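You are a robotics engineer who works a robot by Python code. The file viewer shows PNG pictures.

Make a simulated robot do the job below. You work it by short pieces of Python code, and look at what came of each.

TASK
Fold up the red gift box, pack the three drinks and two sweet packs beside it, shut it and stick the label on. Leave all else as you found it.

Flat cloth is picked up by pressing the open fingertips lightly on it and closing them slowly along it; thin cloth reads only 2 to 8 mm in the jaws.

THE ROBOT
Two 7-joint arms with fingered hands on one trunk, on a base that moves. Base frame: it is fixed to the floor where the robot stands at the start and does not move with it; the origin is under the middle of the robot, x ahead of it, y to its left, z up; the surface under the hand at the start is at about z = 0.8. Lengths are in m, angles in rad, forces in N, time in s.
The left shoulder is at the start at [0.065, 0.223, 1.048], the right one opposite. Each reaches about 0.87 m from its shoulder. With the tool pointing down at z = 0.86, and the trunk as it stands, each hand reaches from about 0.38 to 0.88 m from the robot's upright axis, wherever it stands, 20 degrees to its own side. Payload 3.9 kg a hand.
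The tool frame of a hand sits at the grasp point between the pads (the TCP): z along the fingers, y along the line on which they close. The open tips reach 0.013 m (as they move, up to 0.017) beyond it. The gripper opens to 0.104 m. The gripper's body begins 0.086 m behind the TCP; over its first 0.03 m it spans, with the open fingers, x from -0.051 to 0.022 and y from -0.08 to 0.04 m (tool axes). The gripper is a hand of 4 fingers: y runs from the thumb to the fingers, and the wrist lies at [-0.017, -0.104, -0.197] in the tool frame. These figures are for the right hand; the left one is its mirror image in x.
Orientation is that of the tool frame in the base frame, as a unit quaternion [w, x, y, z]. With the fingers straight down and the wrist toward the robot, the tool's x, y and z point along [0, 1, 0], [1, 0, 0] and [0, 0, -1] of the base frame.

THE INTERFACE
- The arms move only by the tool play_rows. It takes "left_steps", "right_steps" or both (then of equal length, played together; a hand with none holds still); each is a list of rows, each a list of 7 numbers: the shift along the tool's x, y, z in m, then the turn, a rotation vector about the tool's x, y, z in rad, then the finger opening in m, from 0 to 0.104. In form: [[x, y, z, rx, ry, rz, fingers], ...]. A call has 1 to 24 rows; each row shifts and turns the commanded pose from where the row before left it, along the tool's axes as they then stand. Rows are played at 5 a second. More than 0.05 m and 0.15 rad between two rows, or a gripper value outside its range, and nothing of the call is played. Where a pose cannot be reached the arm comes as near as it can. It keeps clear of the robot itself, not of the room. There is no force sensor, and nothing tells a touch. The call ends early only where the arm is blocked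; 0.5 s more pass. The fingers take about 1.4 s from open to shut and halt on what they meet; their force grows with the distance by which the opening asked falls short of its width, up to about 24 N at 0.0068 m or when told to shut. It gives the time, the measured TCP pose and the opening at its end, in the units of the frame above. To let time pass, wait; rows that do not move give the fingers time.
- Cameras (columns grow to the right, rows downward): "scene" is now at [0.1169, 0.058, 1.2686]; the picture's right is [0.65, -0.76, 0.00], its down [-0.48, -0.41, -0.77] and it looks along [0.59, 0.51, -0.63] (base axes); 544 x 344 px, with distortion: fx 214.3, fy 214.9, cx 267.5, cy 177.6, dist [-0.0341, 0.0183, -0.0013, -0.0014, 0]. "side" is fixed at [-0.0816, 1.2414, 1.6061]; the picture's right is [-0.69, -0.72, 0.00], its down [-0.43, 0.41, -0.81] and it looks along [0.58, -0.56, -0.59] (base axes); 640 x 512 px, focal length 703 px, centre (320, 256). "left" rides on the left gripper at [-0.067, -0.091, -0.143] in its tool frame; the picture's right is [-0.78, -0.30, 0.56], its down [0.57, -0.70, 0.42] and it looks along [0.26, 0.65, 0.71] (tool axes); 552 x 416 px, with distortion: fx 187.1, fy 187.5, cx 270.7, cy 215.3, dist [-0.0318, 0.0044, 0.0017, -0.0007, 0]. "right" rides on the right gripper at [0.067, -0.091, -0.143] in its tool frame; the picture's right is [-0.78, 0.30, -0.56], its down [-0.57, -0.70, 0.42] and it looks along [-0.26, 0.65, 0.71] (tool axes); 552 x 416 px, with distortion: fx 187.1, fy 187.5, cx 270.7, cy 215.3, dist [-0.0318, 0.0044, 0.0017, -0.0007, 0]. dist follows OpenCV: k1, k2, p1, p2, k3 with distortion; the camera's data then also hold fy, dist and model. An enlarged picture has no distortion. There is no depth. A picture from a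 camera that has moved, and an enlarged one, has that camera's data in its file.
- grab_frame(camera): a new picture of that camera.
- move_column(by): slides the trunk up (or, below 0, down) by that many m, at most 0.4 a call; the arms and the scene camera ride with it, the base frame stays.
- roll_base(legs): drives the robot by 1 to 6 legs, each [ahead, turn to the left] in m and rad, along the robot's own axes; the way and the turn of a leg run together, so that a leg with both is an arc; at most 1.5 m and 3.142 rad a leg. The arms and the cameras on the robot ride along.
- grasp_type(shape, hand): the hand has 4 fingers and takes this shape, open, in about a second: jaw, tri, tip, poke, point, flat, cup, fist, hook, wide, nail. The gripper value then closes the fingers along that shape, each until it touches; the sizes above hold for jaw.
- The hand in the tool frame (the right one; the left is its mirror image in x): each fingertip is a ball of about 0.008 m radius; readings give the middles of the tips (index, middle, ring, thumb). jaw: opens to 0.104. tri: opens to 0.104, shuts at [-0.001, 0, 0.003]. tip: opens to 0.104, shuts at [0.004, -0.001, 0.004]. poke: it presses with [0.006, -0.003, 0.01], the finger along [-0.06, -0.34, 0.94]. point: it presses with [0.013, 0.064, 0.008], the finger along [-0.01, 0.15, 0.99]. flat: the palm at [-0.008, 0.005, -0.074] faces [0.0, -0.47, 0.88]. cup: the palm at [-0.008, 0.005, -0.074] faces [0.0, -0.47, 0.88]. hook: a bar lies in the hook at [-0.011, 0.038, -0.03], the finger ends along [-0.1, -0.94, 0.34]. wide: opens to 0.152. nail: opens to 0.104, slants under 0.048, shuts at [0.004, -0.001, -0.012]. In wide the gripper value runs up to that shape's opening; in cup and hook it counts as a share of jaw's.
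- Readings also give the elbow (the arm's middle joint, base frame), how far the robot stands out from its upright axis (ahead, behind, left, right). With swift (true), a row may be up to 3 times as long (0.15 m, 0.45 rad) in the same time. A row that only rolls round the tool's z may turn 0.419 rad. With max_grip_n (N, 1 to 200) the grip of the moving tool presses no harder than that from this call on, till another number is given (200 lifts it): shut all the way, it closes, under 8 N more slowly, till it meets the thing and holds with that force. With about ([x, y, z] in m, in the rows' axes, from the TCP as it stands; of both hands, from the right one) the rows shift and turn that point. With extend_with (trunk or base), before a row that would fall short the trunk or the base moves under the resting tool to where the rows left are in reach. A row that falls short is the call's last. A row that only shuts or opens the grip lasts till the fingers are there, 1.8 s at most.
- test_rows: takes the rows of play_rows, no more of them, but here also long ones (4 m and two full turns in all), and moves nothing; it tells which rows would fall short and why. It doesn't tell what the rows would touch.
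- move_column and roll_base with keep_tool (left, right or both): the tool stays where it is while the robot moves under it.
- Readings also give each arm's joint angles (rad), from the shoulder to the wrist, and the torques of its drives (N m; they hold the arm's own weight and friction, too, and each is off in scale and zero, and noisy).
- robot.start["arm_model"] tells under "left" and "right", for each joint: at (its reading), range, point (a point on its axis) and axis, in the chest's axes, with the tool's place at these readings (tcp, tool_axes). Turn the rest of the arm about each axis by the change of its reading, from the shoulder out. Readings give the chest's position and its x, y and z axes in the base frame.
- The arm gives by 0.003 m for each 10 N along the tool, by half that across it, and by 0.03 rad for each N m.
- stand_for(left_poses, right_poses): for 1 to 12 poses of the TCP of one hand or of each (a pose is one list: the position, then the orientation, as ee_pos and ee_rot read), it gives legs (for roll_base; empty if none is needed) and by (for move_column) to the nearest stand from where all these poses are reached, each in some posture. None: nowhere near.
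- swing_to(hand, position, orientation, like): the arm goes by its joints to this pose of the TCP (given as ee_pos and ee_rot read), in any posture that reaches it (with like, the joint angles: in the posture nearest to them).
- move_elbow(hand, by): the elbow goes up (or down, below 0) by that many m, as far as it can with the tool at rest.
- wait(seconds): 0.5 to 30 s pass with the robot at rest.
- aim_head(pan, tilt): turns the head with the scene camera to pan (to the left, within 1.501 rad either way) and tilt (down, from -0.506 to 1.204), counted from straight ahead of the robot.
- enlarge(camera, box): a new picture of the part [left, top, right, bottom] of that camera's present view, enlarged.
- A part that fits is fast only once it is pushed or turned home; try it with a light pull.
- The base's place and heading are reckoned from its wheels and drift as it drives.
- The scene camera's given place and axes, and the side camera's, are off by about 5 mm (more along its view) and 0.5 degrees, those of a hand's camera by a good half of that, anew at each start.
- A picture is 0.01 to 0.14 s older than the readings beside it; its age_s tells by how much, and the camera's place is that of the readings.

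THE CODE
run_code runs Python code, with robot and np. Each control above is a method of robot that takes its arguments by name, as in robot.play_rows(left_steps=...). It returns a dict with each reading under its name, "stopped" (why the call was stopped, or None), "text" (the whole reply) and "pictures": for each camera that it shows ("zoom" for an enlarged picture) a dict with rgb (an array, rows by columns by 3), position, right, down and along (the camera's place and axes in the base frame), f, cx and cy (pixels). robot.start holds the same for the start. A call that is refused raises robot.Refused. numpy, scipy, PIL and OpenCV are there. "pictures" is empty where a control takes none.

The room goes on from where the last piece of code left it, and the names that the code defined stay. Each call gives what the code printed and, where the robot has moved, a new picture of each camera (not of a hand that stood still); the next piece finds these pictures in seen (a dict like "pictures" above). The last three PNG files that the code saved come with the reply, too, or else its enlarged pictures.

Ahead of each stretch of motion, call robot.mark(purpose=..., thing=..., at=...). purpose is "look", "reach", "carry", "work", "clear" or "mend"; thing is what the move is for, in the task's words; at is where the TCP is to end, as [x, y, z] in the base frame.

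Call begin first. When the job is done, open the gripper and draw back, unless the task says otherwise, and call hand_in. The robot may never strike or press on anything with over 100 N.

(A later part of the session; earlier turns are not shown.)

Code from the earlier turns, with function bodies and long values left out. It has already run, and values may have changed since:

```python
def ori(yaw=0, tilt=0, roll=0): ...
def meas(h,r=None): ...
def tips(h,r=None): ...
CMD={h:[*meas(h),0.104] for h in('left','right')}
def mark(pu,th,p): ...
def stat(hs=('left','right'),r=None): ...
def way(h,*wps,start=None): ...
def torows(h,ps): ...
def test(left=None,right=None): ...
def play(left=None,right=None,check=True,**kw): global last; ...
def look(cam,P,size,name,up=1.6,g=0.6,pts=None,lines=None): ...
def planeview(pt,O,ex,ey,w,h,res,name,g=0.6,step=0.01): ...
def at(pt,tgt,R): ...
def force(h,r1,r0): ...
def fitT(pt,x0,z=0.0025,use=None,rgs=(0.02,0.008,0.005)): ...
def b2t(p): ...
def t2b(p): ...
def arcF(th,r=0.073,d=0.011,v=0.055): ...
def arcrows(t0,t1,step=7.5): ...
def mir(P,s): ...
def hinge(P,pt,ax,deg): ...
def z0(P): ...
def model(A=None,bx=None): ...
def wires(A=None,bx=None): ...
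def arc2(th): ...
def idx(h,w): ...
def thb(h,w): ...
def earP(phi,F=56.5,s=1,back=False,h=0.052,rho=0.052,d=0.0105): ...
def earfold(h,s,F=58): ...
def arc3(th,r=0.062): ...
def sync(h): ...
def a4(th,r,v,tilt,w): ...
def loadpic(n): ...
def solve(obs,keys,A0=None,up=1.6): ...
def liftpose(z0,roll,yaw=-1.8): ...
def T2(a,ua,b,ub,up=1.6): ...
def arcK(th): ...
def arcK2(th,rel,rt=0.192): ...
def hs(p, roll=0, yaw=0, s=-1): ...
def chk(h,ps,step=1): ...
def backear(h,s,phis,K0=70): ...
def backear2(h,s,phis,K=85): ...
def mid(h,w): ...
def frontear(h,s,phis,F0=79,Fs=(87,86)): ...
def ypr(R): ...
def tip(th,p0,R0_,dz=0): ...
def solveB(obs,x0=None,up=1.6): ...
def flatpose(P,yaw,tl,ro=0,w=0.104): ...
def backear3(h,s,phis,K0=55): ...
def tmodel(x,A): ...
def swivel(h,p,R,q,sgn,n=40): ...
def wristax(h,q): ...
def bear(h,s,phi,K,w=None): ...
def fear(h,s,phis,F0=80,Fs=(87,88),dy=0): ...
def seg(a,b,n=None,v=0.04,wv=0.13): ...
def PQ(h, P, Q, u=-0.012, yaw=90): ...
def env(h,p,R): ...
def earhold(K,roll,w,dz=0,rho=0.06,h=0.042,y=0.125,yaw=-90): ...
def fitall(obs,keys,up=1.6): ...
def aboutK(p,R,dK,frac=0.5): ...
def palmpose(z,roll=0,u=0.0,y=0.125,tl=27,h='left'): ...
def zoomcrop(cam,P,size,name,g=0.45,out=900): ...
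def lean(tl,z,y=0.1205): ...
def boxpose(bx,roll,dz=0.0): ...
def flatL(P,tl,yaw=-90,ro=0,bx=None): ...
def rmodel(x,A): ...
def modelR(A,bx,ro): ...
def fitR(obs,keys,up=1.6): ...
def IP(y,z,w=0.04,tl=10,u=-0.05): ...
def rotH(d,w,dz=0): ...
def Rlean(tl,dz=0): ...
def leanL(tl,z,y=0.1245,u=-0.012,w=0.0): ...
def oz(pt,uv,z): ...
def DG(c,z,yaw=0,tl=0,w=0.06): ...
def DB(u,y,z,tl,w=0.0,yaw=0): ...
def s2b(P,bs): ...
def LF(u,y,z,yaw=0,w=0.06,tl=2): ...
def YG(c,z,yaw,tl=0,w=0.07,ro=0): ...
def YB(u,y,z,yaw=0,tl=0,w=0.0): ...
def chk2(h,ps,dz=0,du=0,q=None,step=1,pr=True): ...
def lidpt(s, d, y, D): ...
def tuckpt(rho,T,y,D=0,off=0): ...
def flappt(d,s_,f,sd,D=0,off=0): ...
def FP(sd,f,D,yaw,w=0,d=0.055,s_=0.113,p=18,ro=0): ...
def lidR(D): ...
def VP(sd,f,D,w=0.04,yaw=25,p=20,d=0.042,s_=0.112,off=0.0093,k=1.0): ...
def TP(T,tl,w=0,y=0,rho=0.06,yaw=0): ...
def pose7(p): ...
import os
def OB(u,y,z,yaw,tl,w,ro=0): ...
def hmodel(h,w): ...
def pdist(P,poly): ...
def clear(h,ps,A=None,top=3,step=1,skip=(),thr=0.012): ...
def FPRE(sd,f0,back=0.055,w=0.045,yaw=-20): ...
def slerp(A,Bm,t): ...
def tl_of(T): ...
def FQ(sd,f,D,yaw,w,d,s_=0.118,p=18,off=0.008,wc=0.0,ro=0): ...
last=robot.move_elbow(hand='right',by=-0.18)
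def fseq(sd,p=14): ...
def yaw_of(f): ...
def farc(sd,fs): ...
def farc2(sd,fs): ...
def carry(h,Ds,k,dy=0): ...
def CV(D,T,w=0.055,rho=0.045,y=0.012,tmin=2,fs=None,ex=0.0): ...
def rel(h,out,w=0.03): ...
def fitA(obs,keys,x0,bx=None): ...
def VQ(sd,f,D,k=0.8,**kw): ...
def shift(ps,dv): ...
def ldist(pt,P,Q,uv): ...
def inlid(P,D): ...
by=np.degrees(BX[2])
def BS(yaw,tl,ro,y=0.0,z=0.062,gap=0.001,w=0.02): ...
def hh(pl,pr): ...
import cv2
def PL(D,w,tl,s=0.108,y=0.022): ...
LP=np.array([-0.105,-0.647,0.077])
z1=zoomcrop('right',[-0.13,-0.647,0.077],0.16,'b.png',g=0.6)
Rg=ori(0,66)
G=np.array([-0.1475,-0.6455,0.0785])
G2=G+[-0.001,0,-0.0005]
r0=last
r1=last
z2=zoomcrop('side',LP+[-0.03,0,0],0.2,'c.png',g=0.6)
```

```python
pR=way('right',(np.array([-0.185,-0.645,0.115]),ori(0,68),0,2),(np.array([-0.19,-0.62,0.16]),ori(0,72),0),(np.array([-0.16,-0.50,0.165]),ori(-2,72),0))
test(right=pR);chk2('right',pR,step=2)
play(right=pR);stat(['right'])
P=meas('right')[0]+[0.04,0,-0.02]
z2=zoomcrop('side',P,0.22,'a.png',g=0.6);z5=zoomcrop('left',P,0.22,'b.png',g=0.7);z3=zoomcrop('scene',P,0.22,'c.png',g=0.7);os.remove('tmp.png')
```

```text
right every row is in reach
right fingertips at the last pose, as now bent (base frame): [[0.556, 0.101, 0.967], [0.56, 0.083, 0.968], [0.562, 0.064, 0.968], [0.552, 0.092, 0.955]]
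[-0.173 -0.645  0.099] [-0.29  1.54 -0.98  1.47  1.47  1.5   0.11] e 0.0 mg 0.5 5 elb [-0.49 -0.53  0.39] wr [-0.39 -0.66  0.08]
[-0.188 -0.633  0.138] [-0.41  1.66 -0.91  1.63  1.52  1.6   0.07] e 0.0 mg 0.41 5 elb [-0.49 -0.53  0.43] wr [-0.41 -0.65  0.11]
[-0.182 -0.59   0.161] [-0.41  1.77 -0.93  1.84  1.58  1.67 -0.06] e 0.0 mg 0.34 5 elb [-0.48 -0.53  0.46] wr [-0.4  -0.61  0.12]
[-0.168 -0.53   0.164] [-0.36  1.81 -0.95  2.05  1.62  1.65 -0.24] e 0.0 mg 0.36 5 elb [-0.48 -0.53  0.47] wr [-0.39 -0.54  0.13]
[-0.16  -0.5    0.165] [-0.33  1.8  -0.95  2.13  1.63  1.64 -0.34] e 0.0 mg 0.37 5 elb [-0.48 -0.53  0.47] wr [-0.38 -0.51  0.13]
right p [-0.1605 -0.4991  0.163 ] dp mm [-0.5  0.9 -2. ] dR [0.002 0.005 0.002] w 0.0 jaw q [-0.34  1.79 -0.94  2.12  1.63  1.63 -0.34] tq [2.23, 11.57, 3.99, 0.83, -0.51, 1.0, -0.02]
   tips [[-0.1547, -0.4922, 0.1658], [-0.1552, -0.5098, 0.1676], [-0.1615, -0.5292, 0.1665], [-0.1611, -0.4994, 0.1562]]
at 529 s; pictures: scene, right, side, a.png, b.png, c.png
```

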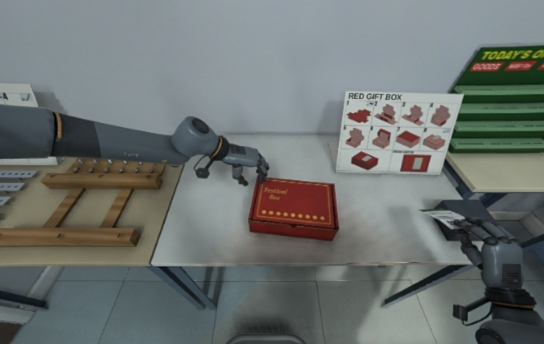

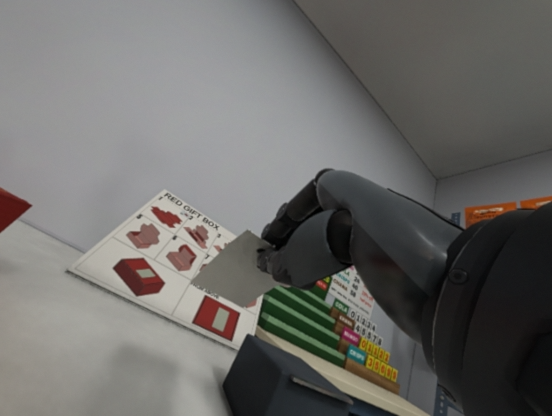

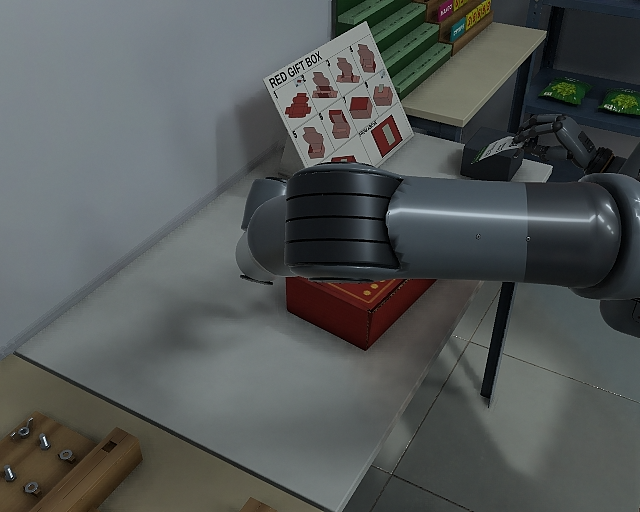

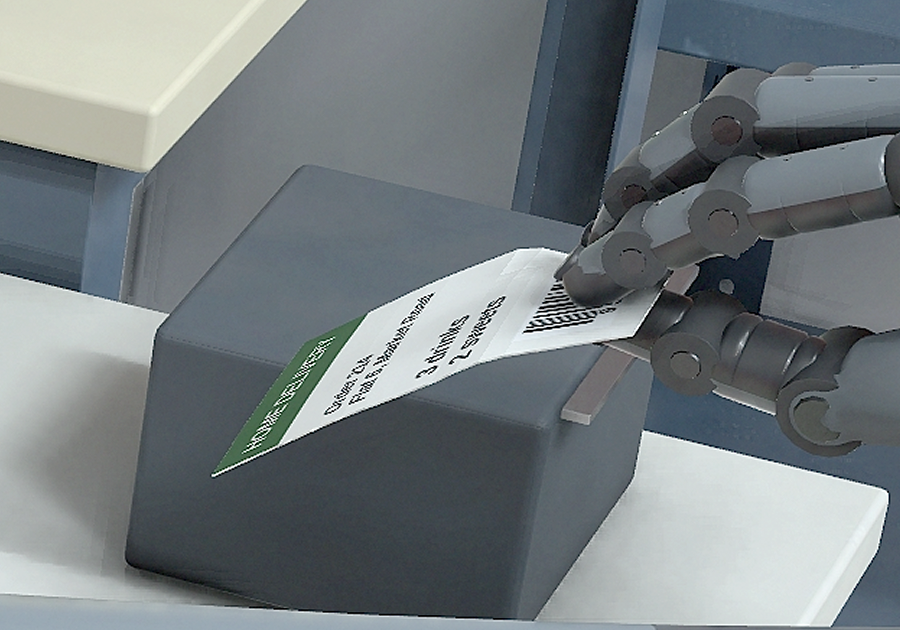

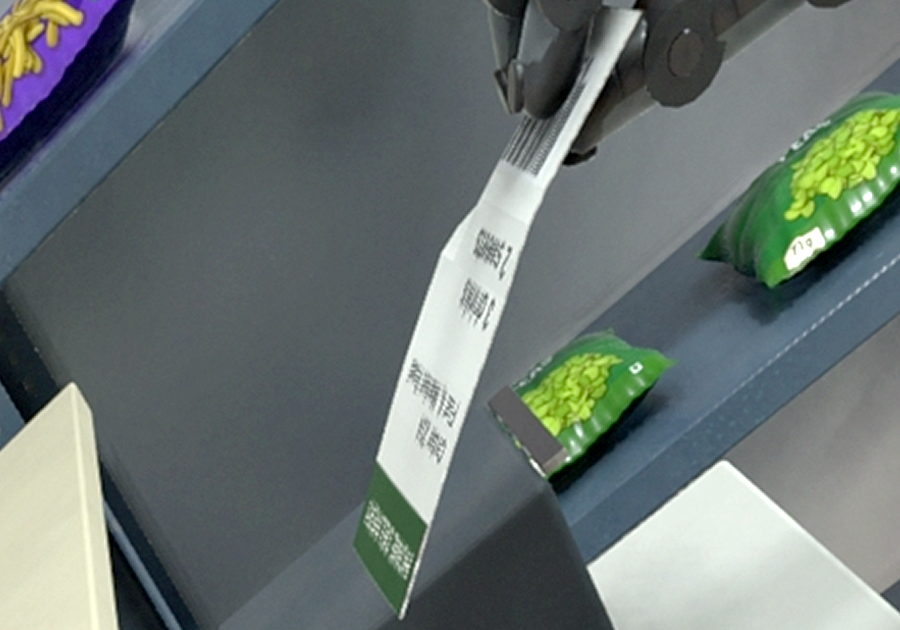

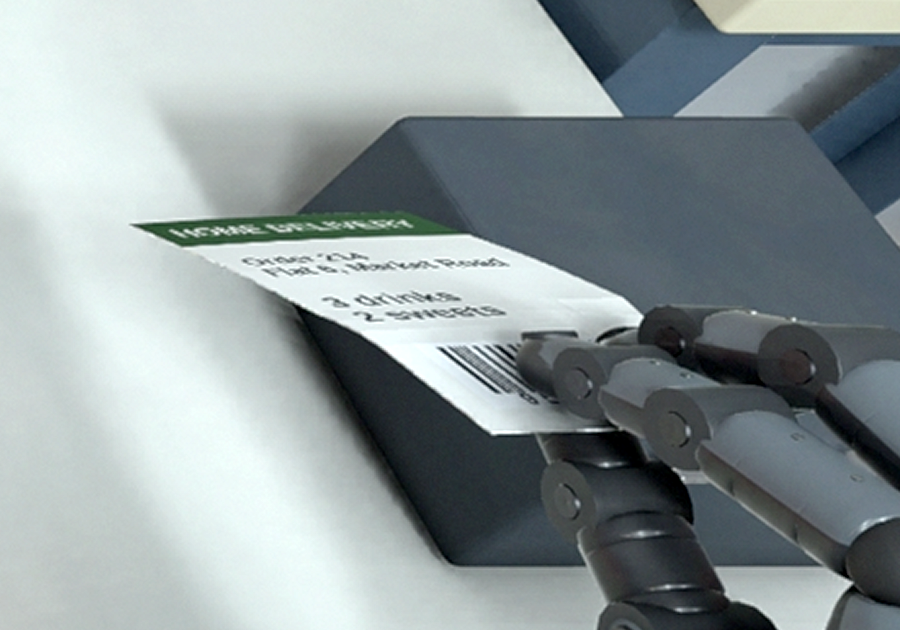

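```python
pm,Rm=meas('right')
C={}
for n,us,ul,uc in(('FL',(213,476),(402,617),(132,225)),('FR',(305,340),(354,545),(425,211)),('NL',(634,336),(642,13),(491,435)),('HL',(490,362),(532,220),None)):
    X,e=T2(z2,us,z5,ul);print(n,X,e,T2(z2,us,z3,uc) if uc else '',np.round(X-pm,4));C[n]=X
z4=zoomcrop('right',pm+[0.04,0,-0.025],0.14,'a.png',g=0.6)
zl=look('left',b2t([0,0,0.06]),0.33,'b.png',lines=wires());zs=look('scene',b2t([0,0,0.06]),0.36,'c.png',lines=wires());os.remove('tmp.png')
```

```text
FL [-0.0805 -0.4545  0.1086] 0.0002 (array([-0.0755, -0.462 ,  0.1068]), 0.0034) [ 0.08    0.0446 -0.0544]
FR [-0.0774 -0.5302  0.1105] 0.0006 (array([-0.0705, -0.5442,  0.1059]), 0.0034) [ 0.0831 -0.0311 -0.0525]
NL [-0.1737 -0.4588  0.1693] 0.0002 (array([-0.1696, -0.4646,  0.1681]), 0.0035) [-0.0132  0.0403  0.0063]
HL [-0.1409 -0.4606  0.1535] 0.0005  [ 0.0196  0.0385 -0.0095]
at 529 s; pictures: a.png, b.png, c.png
```

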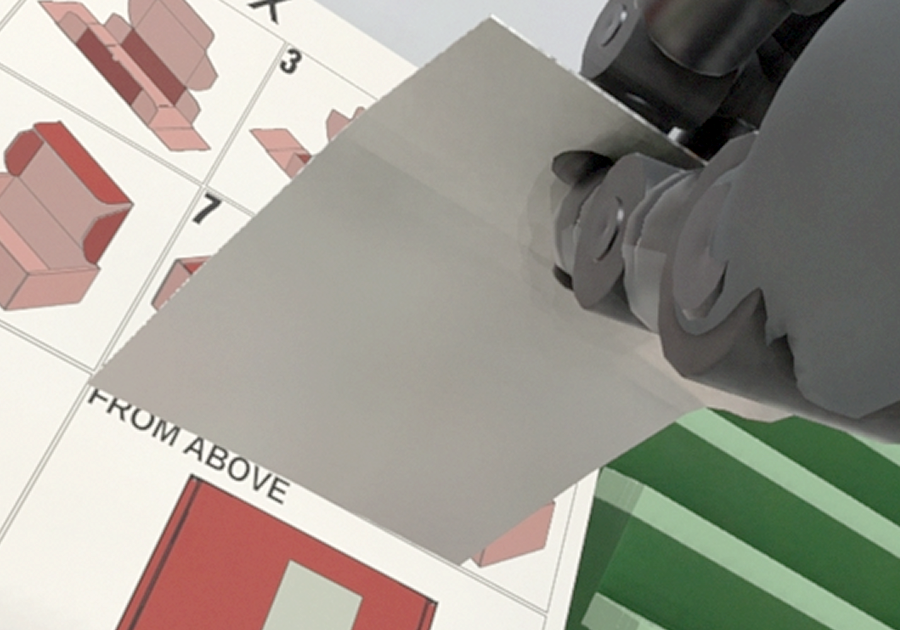

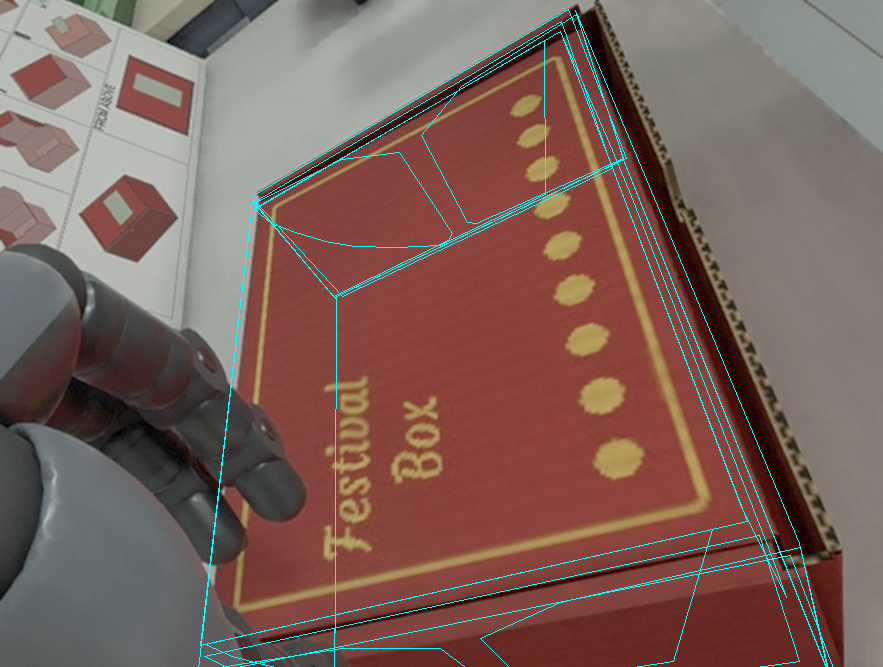

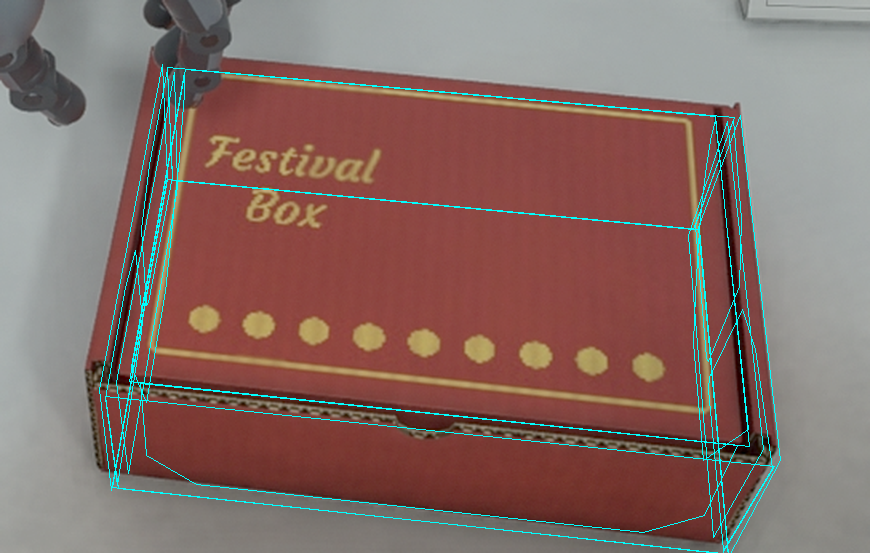

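```python
far_t=Rm.T@((C['FL']+C['FR'])/2-pm);LYAW=4.4
Rh=ori(by-LYAW,72);tgt=np.array([0.056,-0.02,0.084])
hov=(at(far_t,b2t(tgt+[0,0,0.014]),Rh),Rh,0)
pR=way('right',(np.array([-0.075,-0.33,0.163]),ori(-6,72),0),hov)
test(right=pR);q,o=chk2('right',pR,pr=False);print(np.round(o[:,1],2),t2b(hov[0]));clear('right',pR[-4:],top=3,thr=0.03);print(hh(CMD['left'],hov))
play(right=pR);stat(['right'])
zl=look('left',b2t([0,-0.02,0.1]),0.25,'b.png');zs=look('scene',b2t([0,0,0.08]),0.3,'c.png');z4=zoomcrop('right',b2t([0.02,-0.02,0.1]),0.16,'a.png',g=0.6);os.remove('tmp.png')
```

```text
right every row is in reach
right fingertips at the last pose, as now bent (base frame): [[0.549, 0.487, 0.952], [0.551, 0.469, 0.954], [0.548, 0.45, 0.953], [0.544, 0.479, 0.943]]
[0.32 0.26 0.22 0.19 0.19 0.18 0.18 0.2  0.23 0.27 0.33] [-0.026  -0.023   0.1511]
0 [-0.024 -0.125  0.157] 0.0 [] low 0.069
1 [-0.025 -0.091  0.155] 0.0 [] low 0.067
2 [-0.025 -0.057  0.153] 0.0 [(28.7, 'tmcp', 'front')] low 0.065
3 [-0.026 -0.023  0.151] 0.0 [(26.8, 'tmcp', 'front'), (28.5, 'tmcp', 'lid'), (28.5, 'tmcp', 'tuck')] low 0.063
(np.float64(0.098), 'ipip', 'idip')
right p [-0.0527 -0.128   0.151 ] dp mm [ 2.5 -0.6 -0.1] dR [-0.004  0.001  0.001] w 0.0 jaw q [ 0.12  0.71 -1.09  2.18  1.65  1.42 -1.53] tq [6.66, 0.52, 4.42, 6.95, -1.23, 0.03, 0.02]
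   tips [[-0.0467, -0.1223, 0.1548], [-0.0492, -0.1394, 0.1557], [-0.0585, -0.1575, 0.1547], [-0.0534, -0.1282, 0.1442]]
at 532 s; pictures: scene, right, side, b.png, c.png, a.png
```

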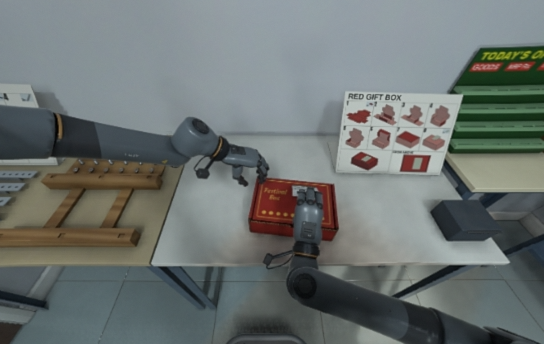

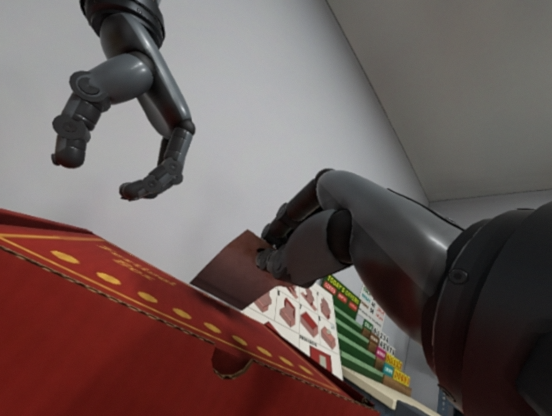

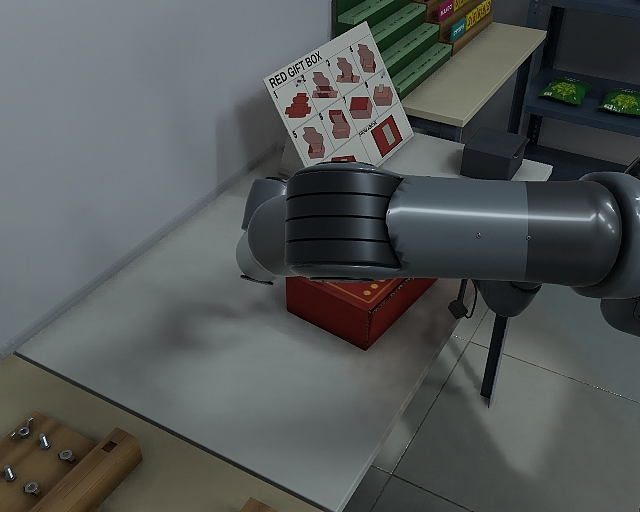

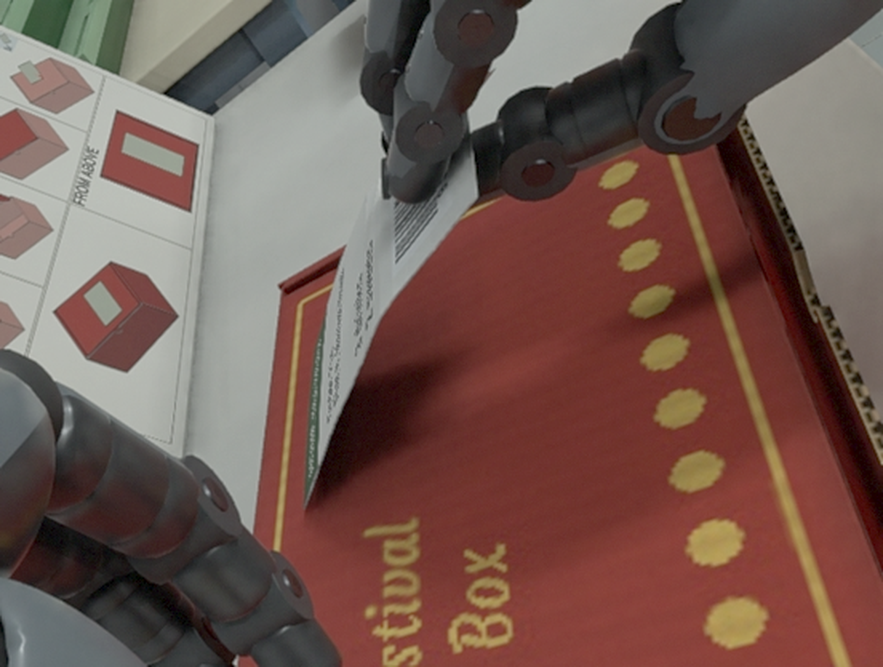

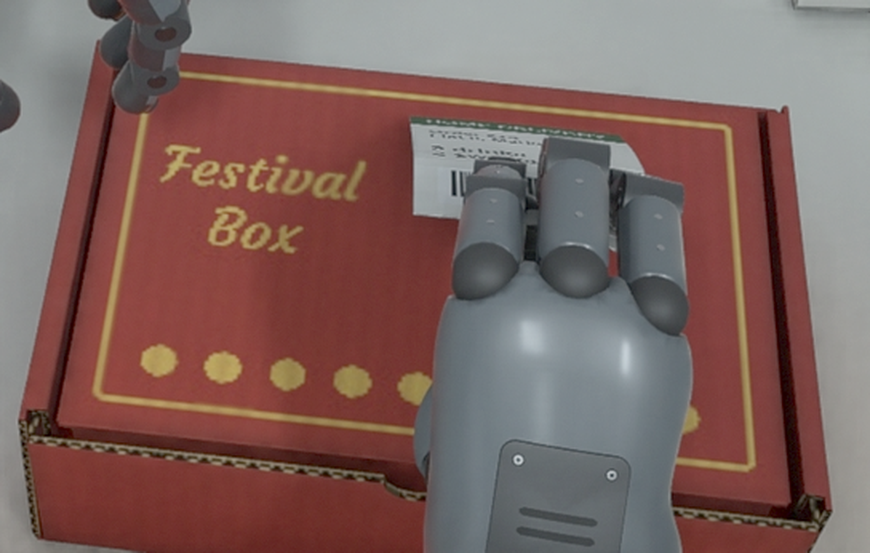

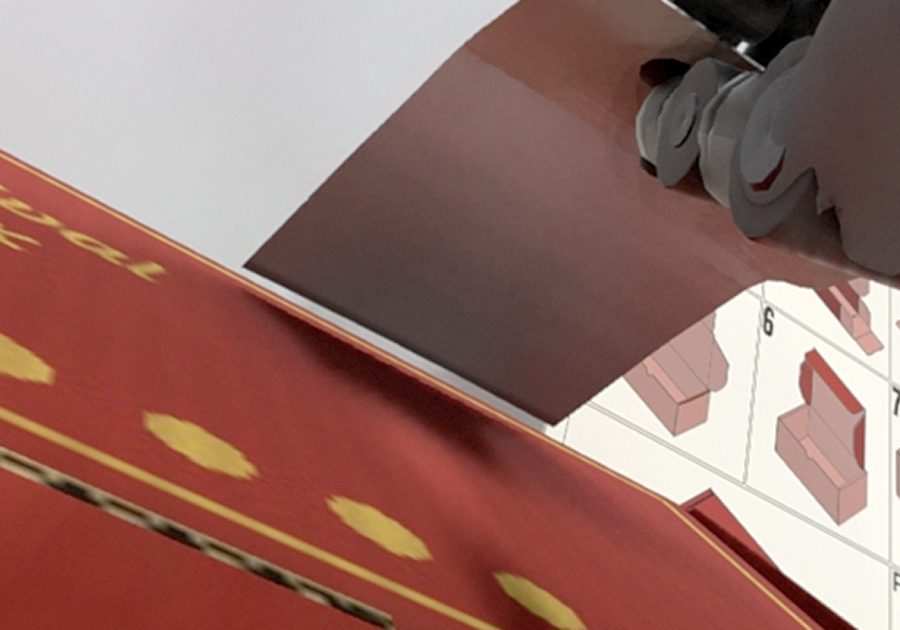

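```python
X,e=T2(zl,(307,507),z4,(243,266));print('FL',t2b(X),e);FLb=t2b(X)
X2,e=T2(zl,(324,322),z4,(553,427));print('FR',t2b(X2),e)
X3,e=T2(zl,(307,507),zs,(409,117));print('FL l+s',t2b(X3),e)
# scene picture: homography from the lid's corners
Hs=cv2.getPerspectiveTransform(np.float32([[112,50],[760,111],[789,505],[55,425]]),np.float32([[.0825,.118],[.0825,-.118],[-.08,-.118],[-.08,.118]]))
print('border by scene',np.round(cv2.perspectiveTransform(np.float32([[[728,126],[752,469],[97,397]]]),Hs)[0],4))
print('border by left cam',[np.round(t2b(oz(zl,uv,0.0843)),4) for uv in((300,302),)],'lid far right',t2b(oz(zl,(283,297),0.0843)),'dots',[np.round(t2b(oz(zl,uv,0.0843)),4).tolist() for uv in((735,622),(679,408),(618,174))])
print('dots by scene',np.round(cv2.perspectiveTransform(np.float32([[[159,360],[222,367],[287,374],[352,381]]]),Hs)[0],4))
print(t2b(meas('right')[0]))
```

```text
FL [0.0539 0.0095 0.0883] 0.0006
FR [ 0.0464 -0.0647  0.093 ] 0.0041
FL l+s [0.055  0.0135 0.0941] 0.0046
border by scene [[ 0.074  -0.1062]
 [-0.0682 -0.1071]
 [-0.0676  0.1056]]
border by left cam [array([ 0.067 , -0.1086,  0.0843])] lid far right [ 0.0762 -0.119   0.0843] dots [[-0.0555, 0.0918, 0.0843], [-0.0561, 0.0278, 0.0843], [-0.0571, -0.0793, 0.0843]]
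dots by scene [[-0.0507  0.0868]
 [-0.0508  0.0656]
 [-0.0508  0.044 ]
 [-0.0509  0.0224]]
[-0.0234 -0.0233  0.151 ]
at 532 s; pictures: none, as the robot has not moved
```

```python
def LY(phi,tl,y=-0.0178):
    th=np.radians(25+72-tl);ph=np.radians(phi)
    p=np.array([0.0505-0.077*np.cos(ph)-0.026*np.cos(th),y,0.0845-0.002*(1-phi/42)+0.077*np.sin(ph)+0.026*np.sin(th)]);return (b2t(p),ori(by-LYAW+0.7,tl),0)
pR=way('right',*[LY(*x) for x in((42,71),(33,66),(23,60),(13,53),(6,48),(1.5,45))])
print([np.round(t2b(p[0]),4) for p in pR]);clear('right',pR,top=3,thr=0.02);test(right=pR)
def LPR(u,y,z,w=0.02,yaw=-78,tl=-4):
    R=ori(by+yaw,tl);return (at(mid('left',w),b2t([u,y,z]),R),R,w)
pL=way('left',LPR(0.022,-0.012,0.118)+(len(pR)+1,));pL=[tuple(CMD['left'])]*2+pL
print([hh(pL[min(i,len(pL)-1)],pR[min(i,len(pR)-1)]) for i in range(len(pL))],hh(LPR(0.022,-0.018,0.092),pR[-1]));test(left=pL)
```

```text
[array([-0.0301, -0.0178,  0.1474]), array([-0.0364, -0.0178,  0.1394]), array([-0.0411, -0.0178,  0.1293]), array([-0.0432, -0.0178,  0.1185]), array([-0.0431, -0.0178,  0.1105]), array([-0.0425, -0.0178,  0.1051])]
0 [-0.03  -0.018  0.147] 0.0 [] low 0.063
1 [-0.036 -0.018  0.139] 0.0 [] low 0.075
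2 [-0.041 -0.018  0.129] 0.0 [(18.1, 'tip_', 'lid'), (19.0, 'tip_', 'tuck'), (19.7, 'tprox', 'front')] low 0.088
3 [-0.043 -0.018  0.119] 0.0 [(11.0, 'tip_', 'lid'), (11.3, 'tip_', 'tuck'), (13.1, 'tip_', 'front')] low 0.096
4 [-0.043 -0.018  0.11 ] 0.0 [(5.7, 'tip_', 'lid'), (5.9, 'tip_', 'tuck'), (7.9, 'tdist', 'lid')] low 0.091
5 [-0.042 -0.018  0.105] 0.0 [(2.0, 'tip_', 'lid'), (2.3, 'tip_', 'tuck'), (3.0, 'ttip', 'lid')] low 0.087
right every row is in reach
right fingertips at the last pose, as now bent (base frame): [[0.533, 0.489, 0.905], [0.536, 0.472, 0.905], [0.532, 0.452, 0.907], [0.524, 0.481, 0.898]]
[(np.float64(0.096), 'ipip', 'idip'), (np.float64(0.099), 'ipip', 'idip'), (np.float64(0.085), 'ipip', 'idip'), (np.float64(0.072), 'ipip', 'idip'), (np.float64(0.056), 'ipip', 'ipip'), (np.float64(0.043), 'ipip', 'ipip'), (np.float64(0.033), 'idip', 'idip'), (np.float64(0.026), 'idip', 'idip'), (np.float64(0.023), 'itip', 'itip')] (np.float64(0.022), 'idip', 'mtip')
left every row is in reach
left fingertips at the last pose, as now bent (base frame): [[0.573, 0.485, 0.918], [0.591, 0.493, 0.918], [0.61, 0.5, 0.922], [0.563, 0.532, 0.923]]
at 532 s; pictures: scene, side
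```

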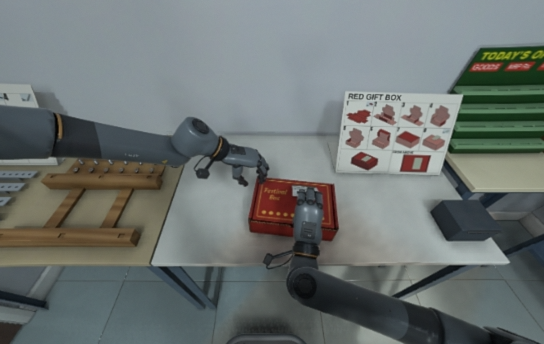

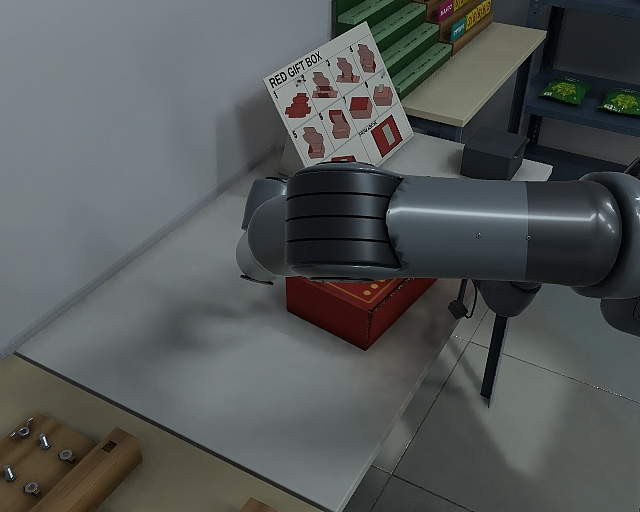

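```python
p0=LY(42,71);pR=[(p0[0]+[0.002,0,0.003],p0[1],0)]+pR
pL=[tuple(CMD['left'])]*2+way('left',LPR(0.022,0.03,0.12)+(5,))
mark('carry','label',pR[-1][0])
play(left=pL,right=pR);stat()
print(t2b(meas('right')[0]))
zl=look('left',b2t([0,-0.02,0.09]),0.2,'b.png');zs=look('scene',b2t([0,0,0.08]),0.3,'c.png');z4=zoomcrop('right',b2t([0.0,-0.02,0.09]),0.16,'a.png',g=0.6);os.remove('tmp.png')
```

```text
left p [-0.0159 -0.064   0.1265] dp mm [-1.9 -0.3  1.3] dR [-0.002  0.003 -0.002] w 0.0197 jaw q [ 1.82  0.67 -2.22  1.54 -0.24  0.43  1.84] tq [18.4, 5.33, 7.0, -2.08, 0.66, -0.14, -0.04]
   tips [[-0.0233, -0.0805, 0.1221], [-0.0036, -0.0799, 0.1206], [0.0166, -0.0788, 0.1259], [-0.0172, -0.0491, 0.1254]]
right p [-0.0723 -0.121   0.1026] dp mm [-1.3 -0.6 -2.5] dR [0.001 0.    0.003] w 0.0 jaw q [ 0.08  0.73 -0.93  2.34  2.23  1.36 -1.77] tq [6.07, 1.34, 5.26, 6.39, -0.66, -0.18, 0.02]
   tips [[-0.0654, -0.1155, 0.103], [-0.0686, -0.1331, 0.1039], [-0.0749, -0.1512, 0.1057], [-0.0759, -0.1199, 0.0962]]
[-0.0437 -0.0186  0.1026]
at 534 s; pictures: scene, right, left, side, b.png, c.png, a.png
```

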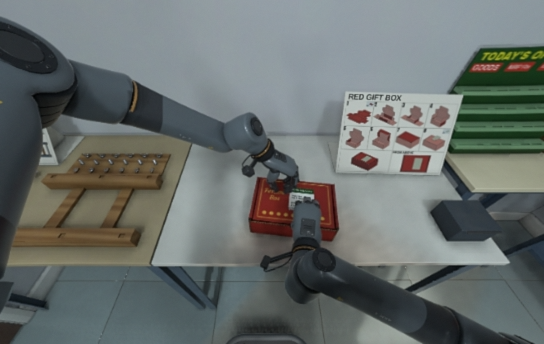

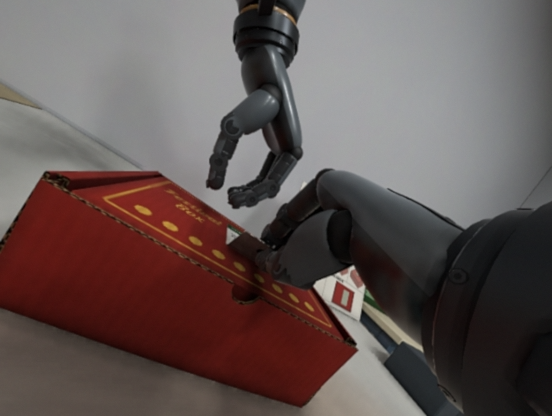

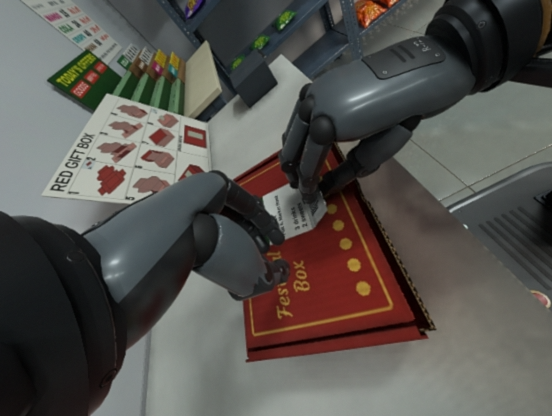

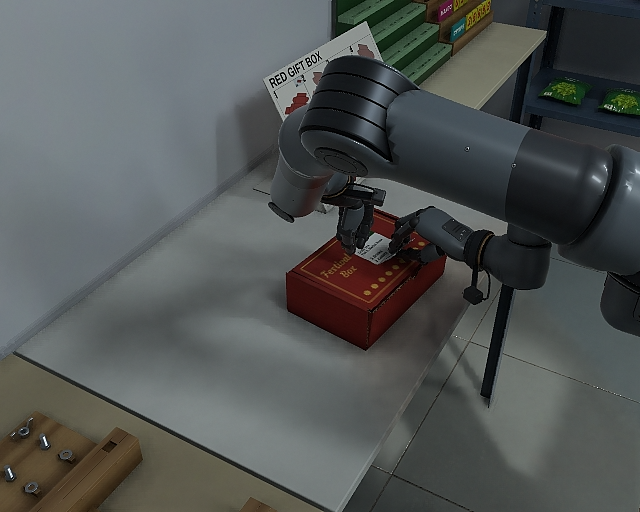

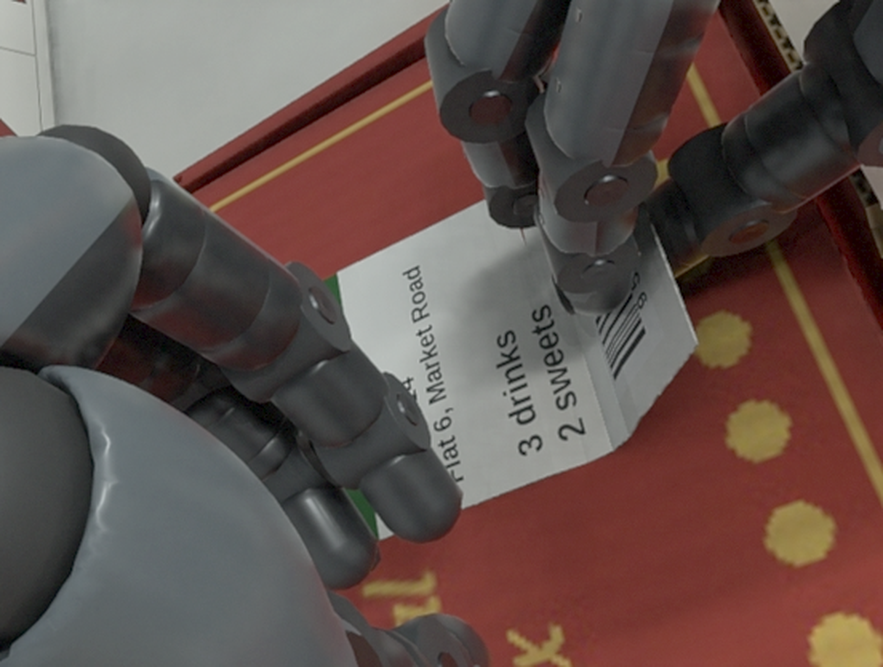

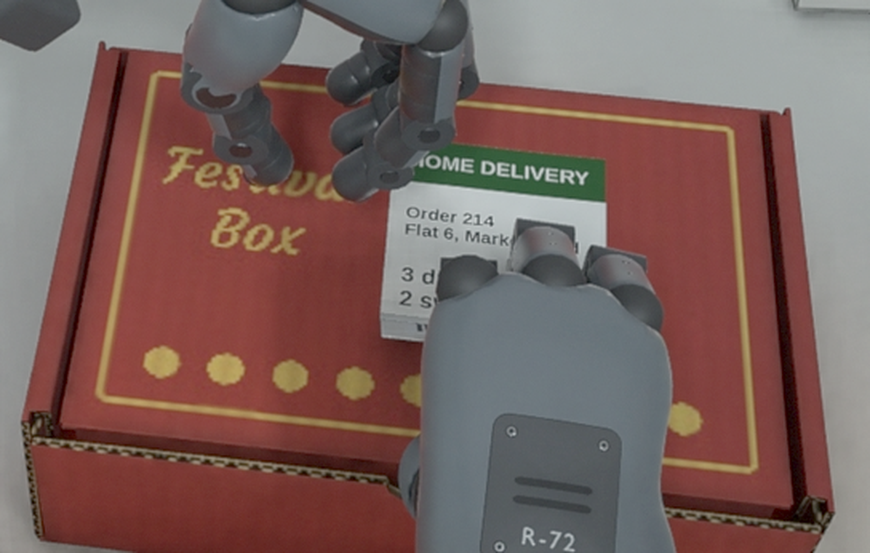

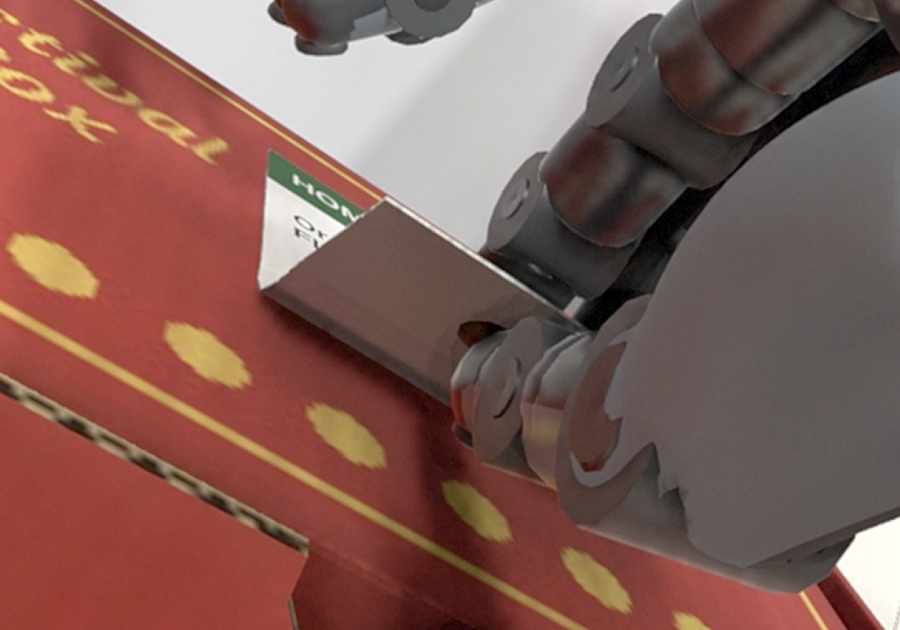

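```python
BRD=np.float32([[.0735,.1065],[.0735,-.1065],[-.0685,-.1065],[-.0685,.1065]])
Hs=cv2.getPerspectiveTransform(np.float32([[152,72],[731,128],[755,471],[100,399]]),BRD)
print(np.round(cv2.perspectiveTransform(np.float32([[[605,157],[607,230],[380,313],[389,200],[455,145],[124,51],[765,112],[791,506],[60,427]]]),Hs)[0],4))
print([np.round(t2b(oz(zl,uv,0.0835)),4).tolist() for uv in((610,453),(380,540),(337,272))])
```

```text
[[ 0.0543 -0.0607]
 [ 0.0217 -0.0608]
 [-0.023   0.0165]
 [ 0.0252  0.0158]
 [ 0.053  -0.0068]
 [ 0.0824  0.1182]
 [ 0.0827 -0.1193]
 [-0.0798 -0.1171]
 [-0.0806  0.118 ]]
[[-0.027, 0.02, 0.0835], [0.0294, 0.0179, 0.0835], [0.0278, -0.0593, 0.0835]]
at 534 s; pictures: none, as the robot has not moved
```

```python
def LPR(u,y,z,w=0.02,yaw=-80,tl=-4,ro=3):
    R=ori(by+yaw,tl,ro);return (at(mid('left',w),b2t([u,y,z]),R),R,w)
ps=LPR(0.03,0.0,0.09);print([np.round(t2b(ps[0]+ps[1]@t),4) for t in np.array(last['left_fingertips'])]);ps=LPR(0.03,0.0,0.09,ro=-3);print([np.round(t2b(ps[0]+ps[1]@t),4) for t in np.array(last['left_fingertips'])])
print(hh(LPR(0.03,-0.02,0.09),CMD['right']))
```

```text
[array([ 0.0101, -0.0014,  0.0897]), array([0.0297, 0.0007, 0.0893]), array([0.0494, 0.0033, 0.0957]), array([0.0135, 0.0303, 0.0936])]
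[array([ 0.0102, -0.0016,  0.0918]), array([0.0296, 0.0007, 0.0894]), array([0.0499, 0.0036, 0.0937]), array([0.0137, 0.0303, 0.0948])]
(np.float64(0.029), 'idip', 'mtip')
at 534 s; pictures: none, as the robot has not moved
```

```python
def LPR(u,y,z,w=0.02,yaw=-80,tl=-4,ro=-1.5):
    R=ori(by+yaw,tl,ro);return (at(mid('left',w),b2t([u,y,z]),R),R,w)
r0=last;mark('work','label, pressing it on',LPR(0.03,-0.048,0.088)[0])
play(left=way('left',LPR(0.03,0.004,0.1),LPR(0.03,0.002,0.0875)+(2,)));stat(['left']);print(force('left',last,r0),[np.round(t2b(t),4) for t in tips('left')])
zs=look('scene',b2t([0,0,0.08]),0.3,'c.png');z4=zoomcrop('right',b2t([0.0,-0.02,0.09]),0.16,'a.png',g=0.6);os.remove('tmp.png')
```

```text
left p [-0.0103 -0.0939  0.0991] dp mm [-1.7 -1.8  6.1] dR [-0.007 -0.005 -0.003] w 0.0211 jaw q [ 1.74  0.55 -2.19  1.39 -0.2   0.47  1.81] tq [16.49, 4.74, 4.87, -1.41, 0.27, 0.0, -0.03]
   tips [[-0.0167, -0.1102, 0.0956], [0.0018, -0.1101, 0.0944], [0.0216, -0.1098, 0.098], [-0.0119, -0.0744, 0.0974]]
[ 0.5 -1.   4.1] [array([ 0.0103, -0.0014,  0.0956]), array([0.0287, 0.0008, 0.0944]), array([0.0483, 0.0034, 0.098 ]), array([0.011 , 0.0347, 0.0974])]
at 535 s; pictures: scene, left, side, c.png, a.png
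```

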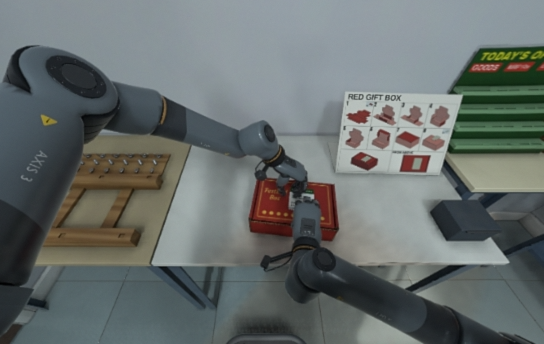

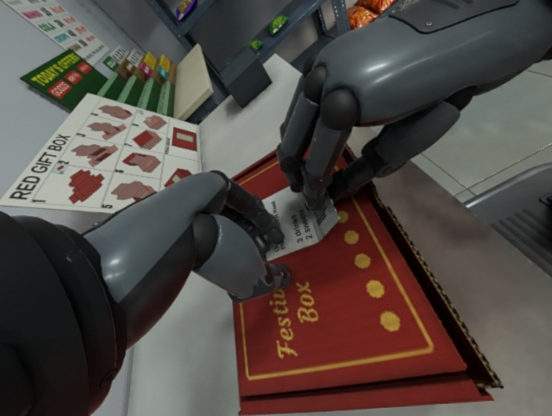

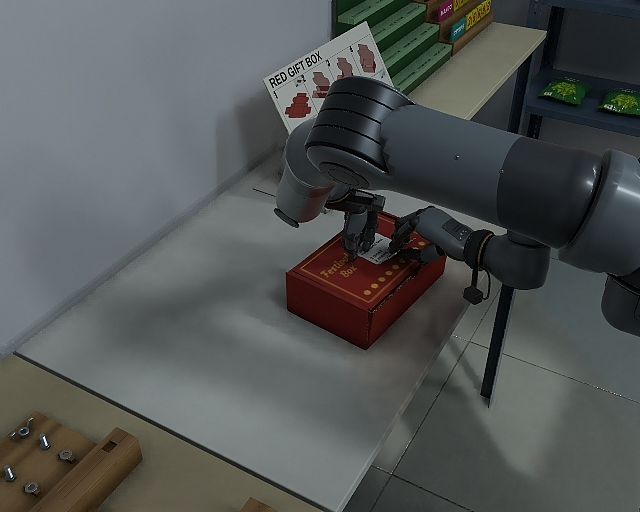

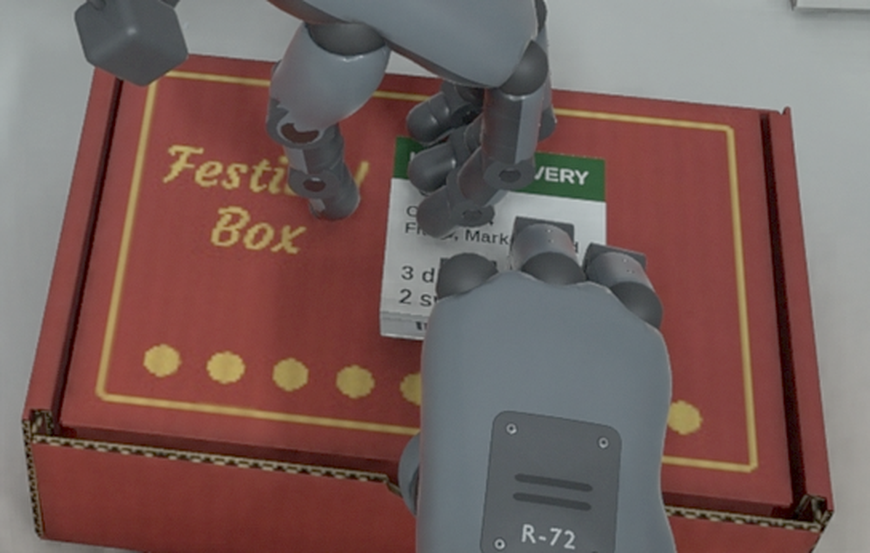

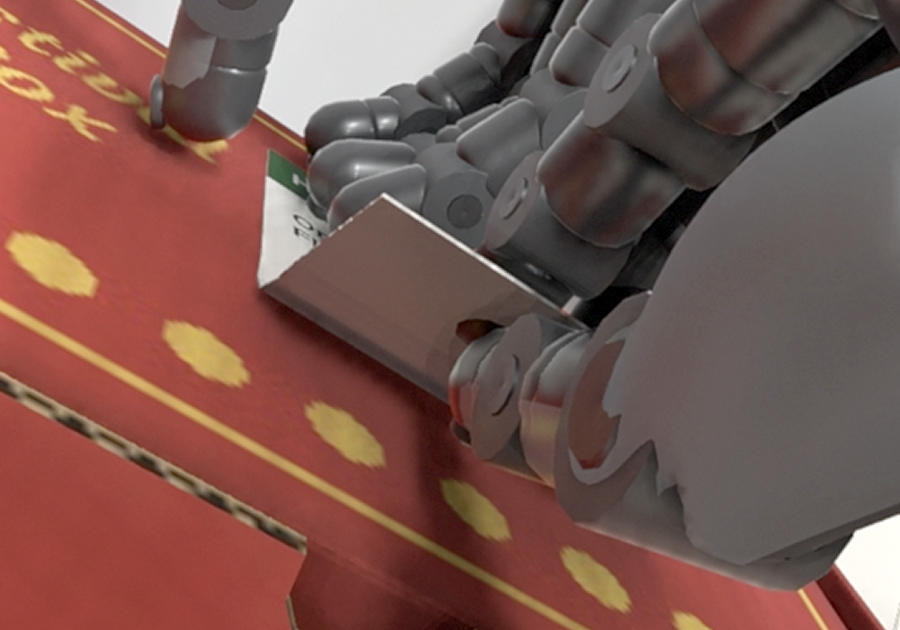

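```python
play(left=way('left',LPR(0.03,-0.044,0.0872)+(4,)));stat(['left']);print(force('left',last,r0),[np.round(t2b(t),4) for t in tips('left')])
p,R,_=CMD['right']
mark('clear','label',p-0.035*R[:,2])
play(right=[(p+[0,0,0.002],R,0.012)]*2+way('right',(p+[0,0,0.002]-0.035*R[:,2],R,0.018,3),start=(p+[0,0,0.002],R,0.012)));stat(['right'])
zs=look('scene',b2t([0,0,0.08]),0.3,'c.png');zl=look('left',b2t([-0.02,-0.02,0.09]),0.2,'b.png');z4=zoomcrop('right',b2t([-0.02,-0.02,0.09]),0.16,'a.png',g=0.6);os.remove('tmp.png')
```

```text
left p [-0.015  -0.1375  0.0977] dp mm [-1.1  0.3  5. ] dR [-0.007 -0.005 -0.003] w 0.0208 jaw q [ 1.76  0.42 -2.18  1.32 -0.18  0.46  1.87] tq [15.32, 3.08, 5.0, -1.96, 0.43, -0.18, -0.04]
   tips [[-0.0226, -0.1551, 0.0926], [-0.0029, -0.1537, 0.093], [0.0169, -0.1534, 0.0966], [-0.0166, -0.118, 0.096]]
[-0.9  2.1  7.5] [array([ 0.0097, -0.0467,  0.0926]), array([ 0.0291, -0.043 ,  0.093 ]), array([ 0.0487, -0.0405,  0.0966]), array([ 0.0113, -0.0092,  0.096 ])]
right p [-0.0938 -0.1174  0.1267] dp mm [ 1.6 -1.5 -5.1] dR [-0.    -0.004 -0.001] w 0.0204 jaw q [ 0.05  0.74 -0.94  2.44  2.22  1.41 -1.83] tq [6.36, 0.25, 3.34, 11.68, -1.27, -0.7, 0.04]
   tips [[-0.0783, -0.1123, 0.1353], [-0.0828, -0.1305, 0.1351], [-0.0871, -0.15, 0.1387], [-0.1074, -0.1145, 0.1085]]
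at 538 s; pictures: scene, right, left, side, c.png, b.png, a.png
```

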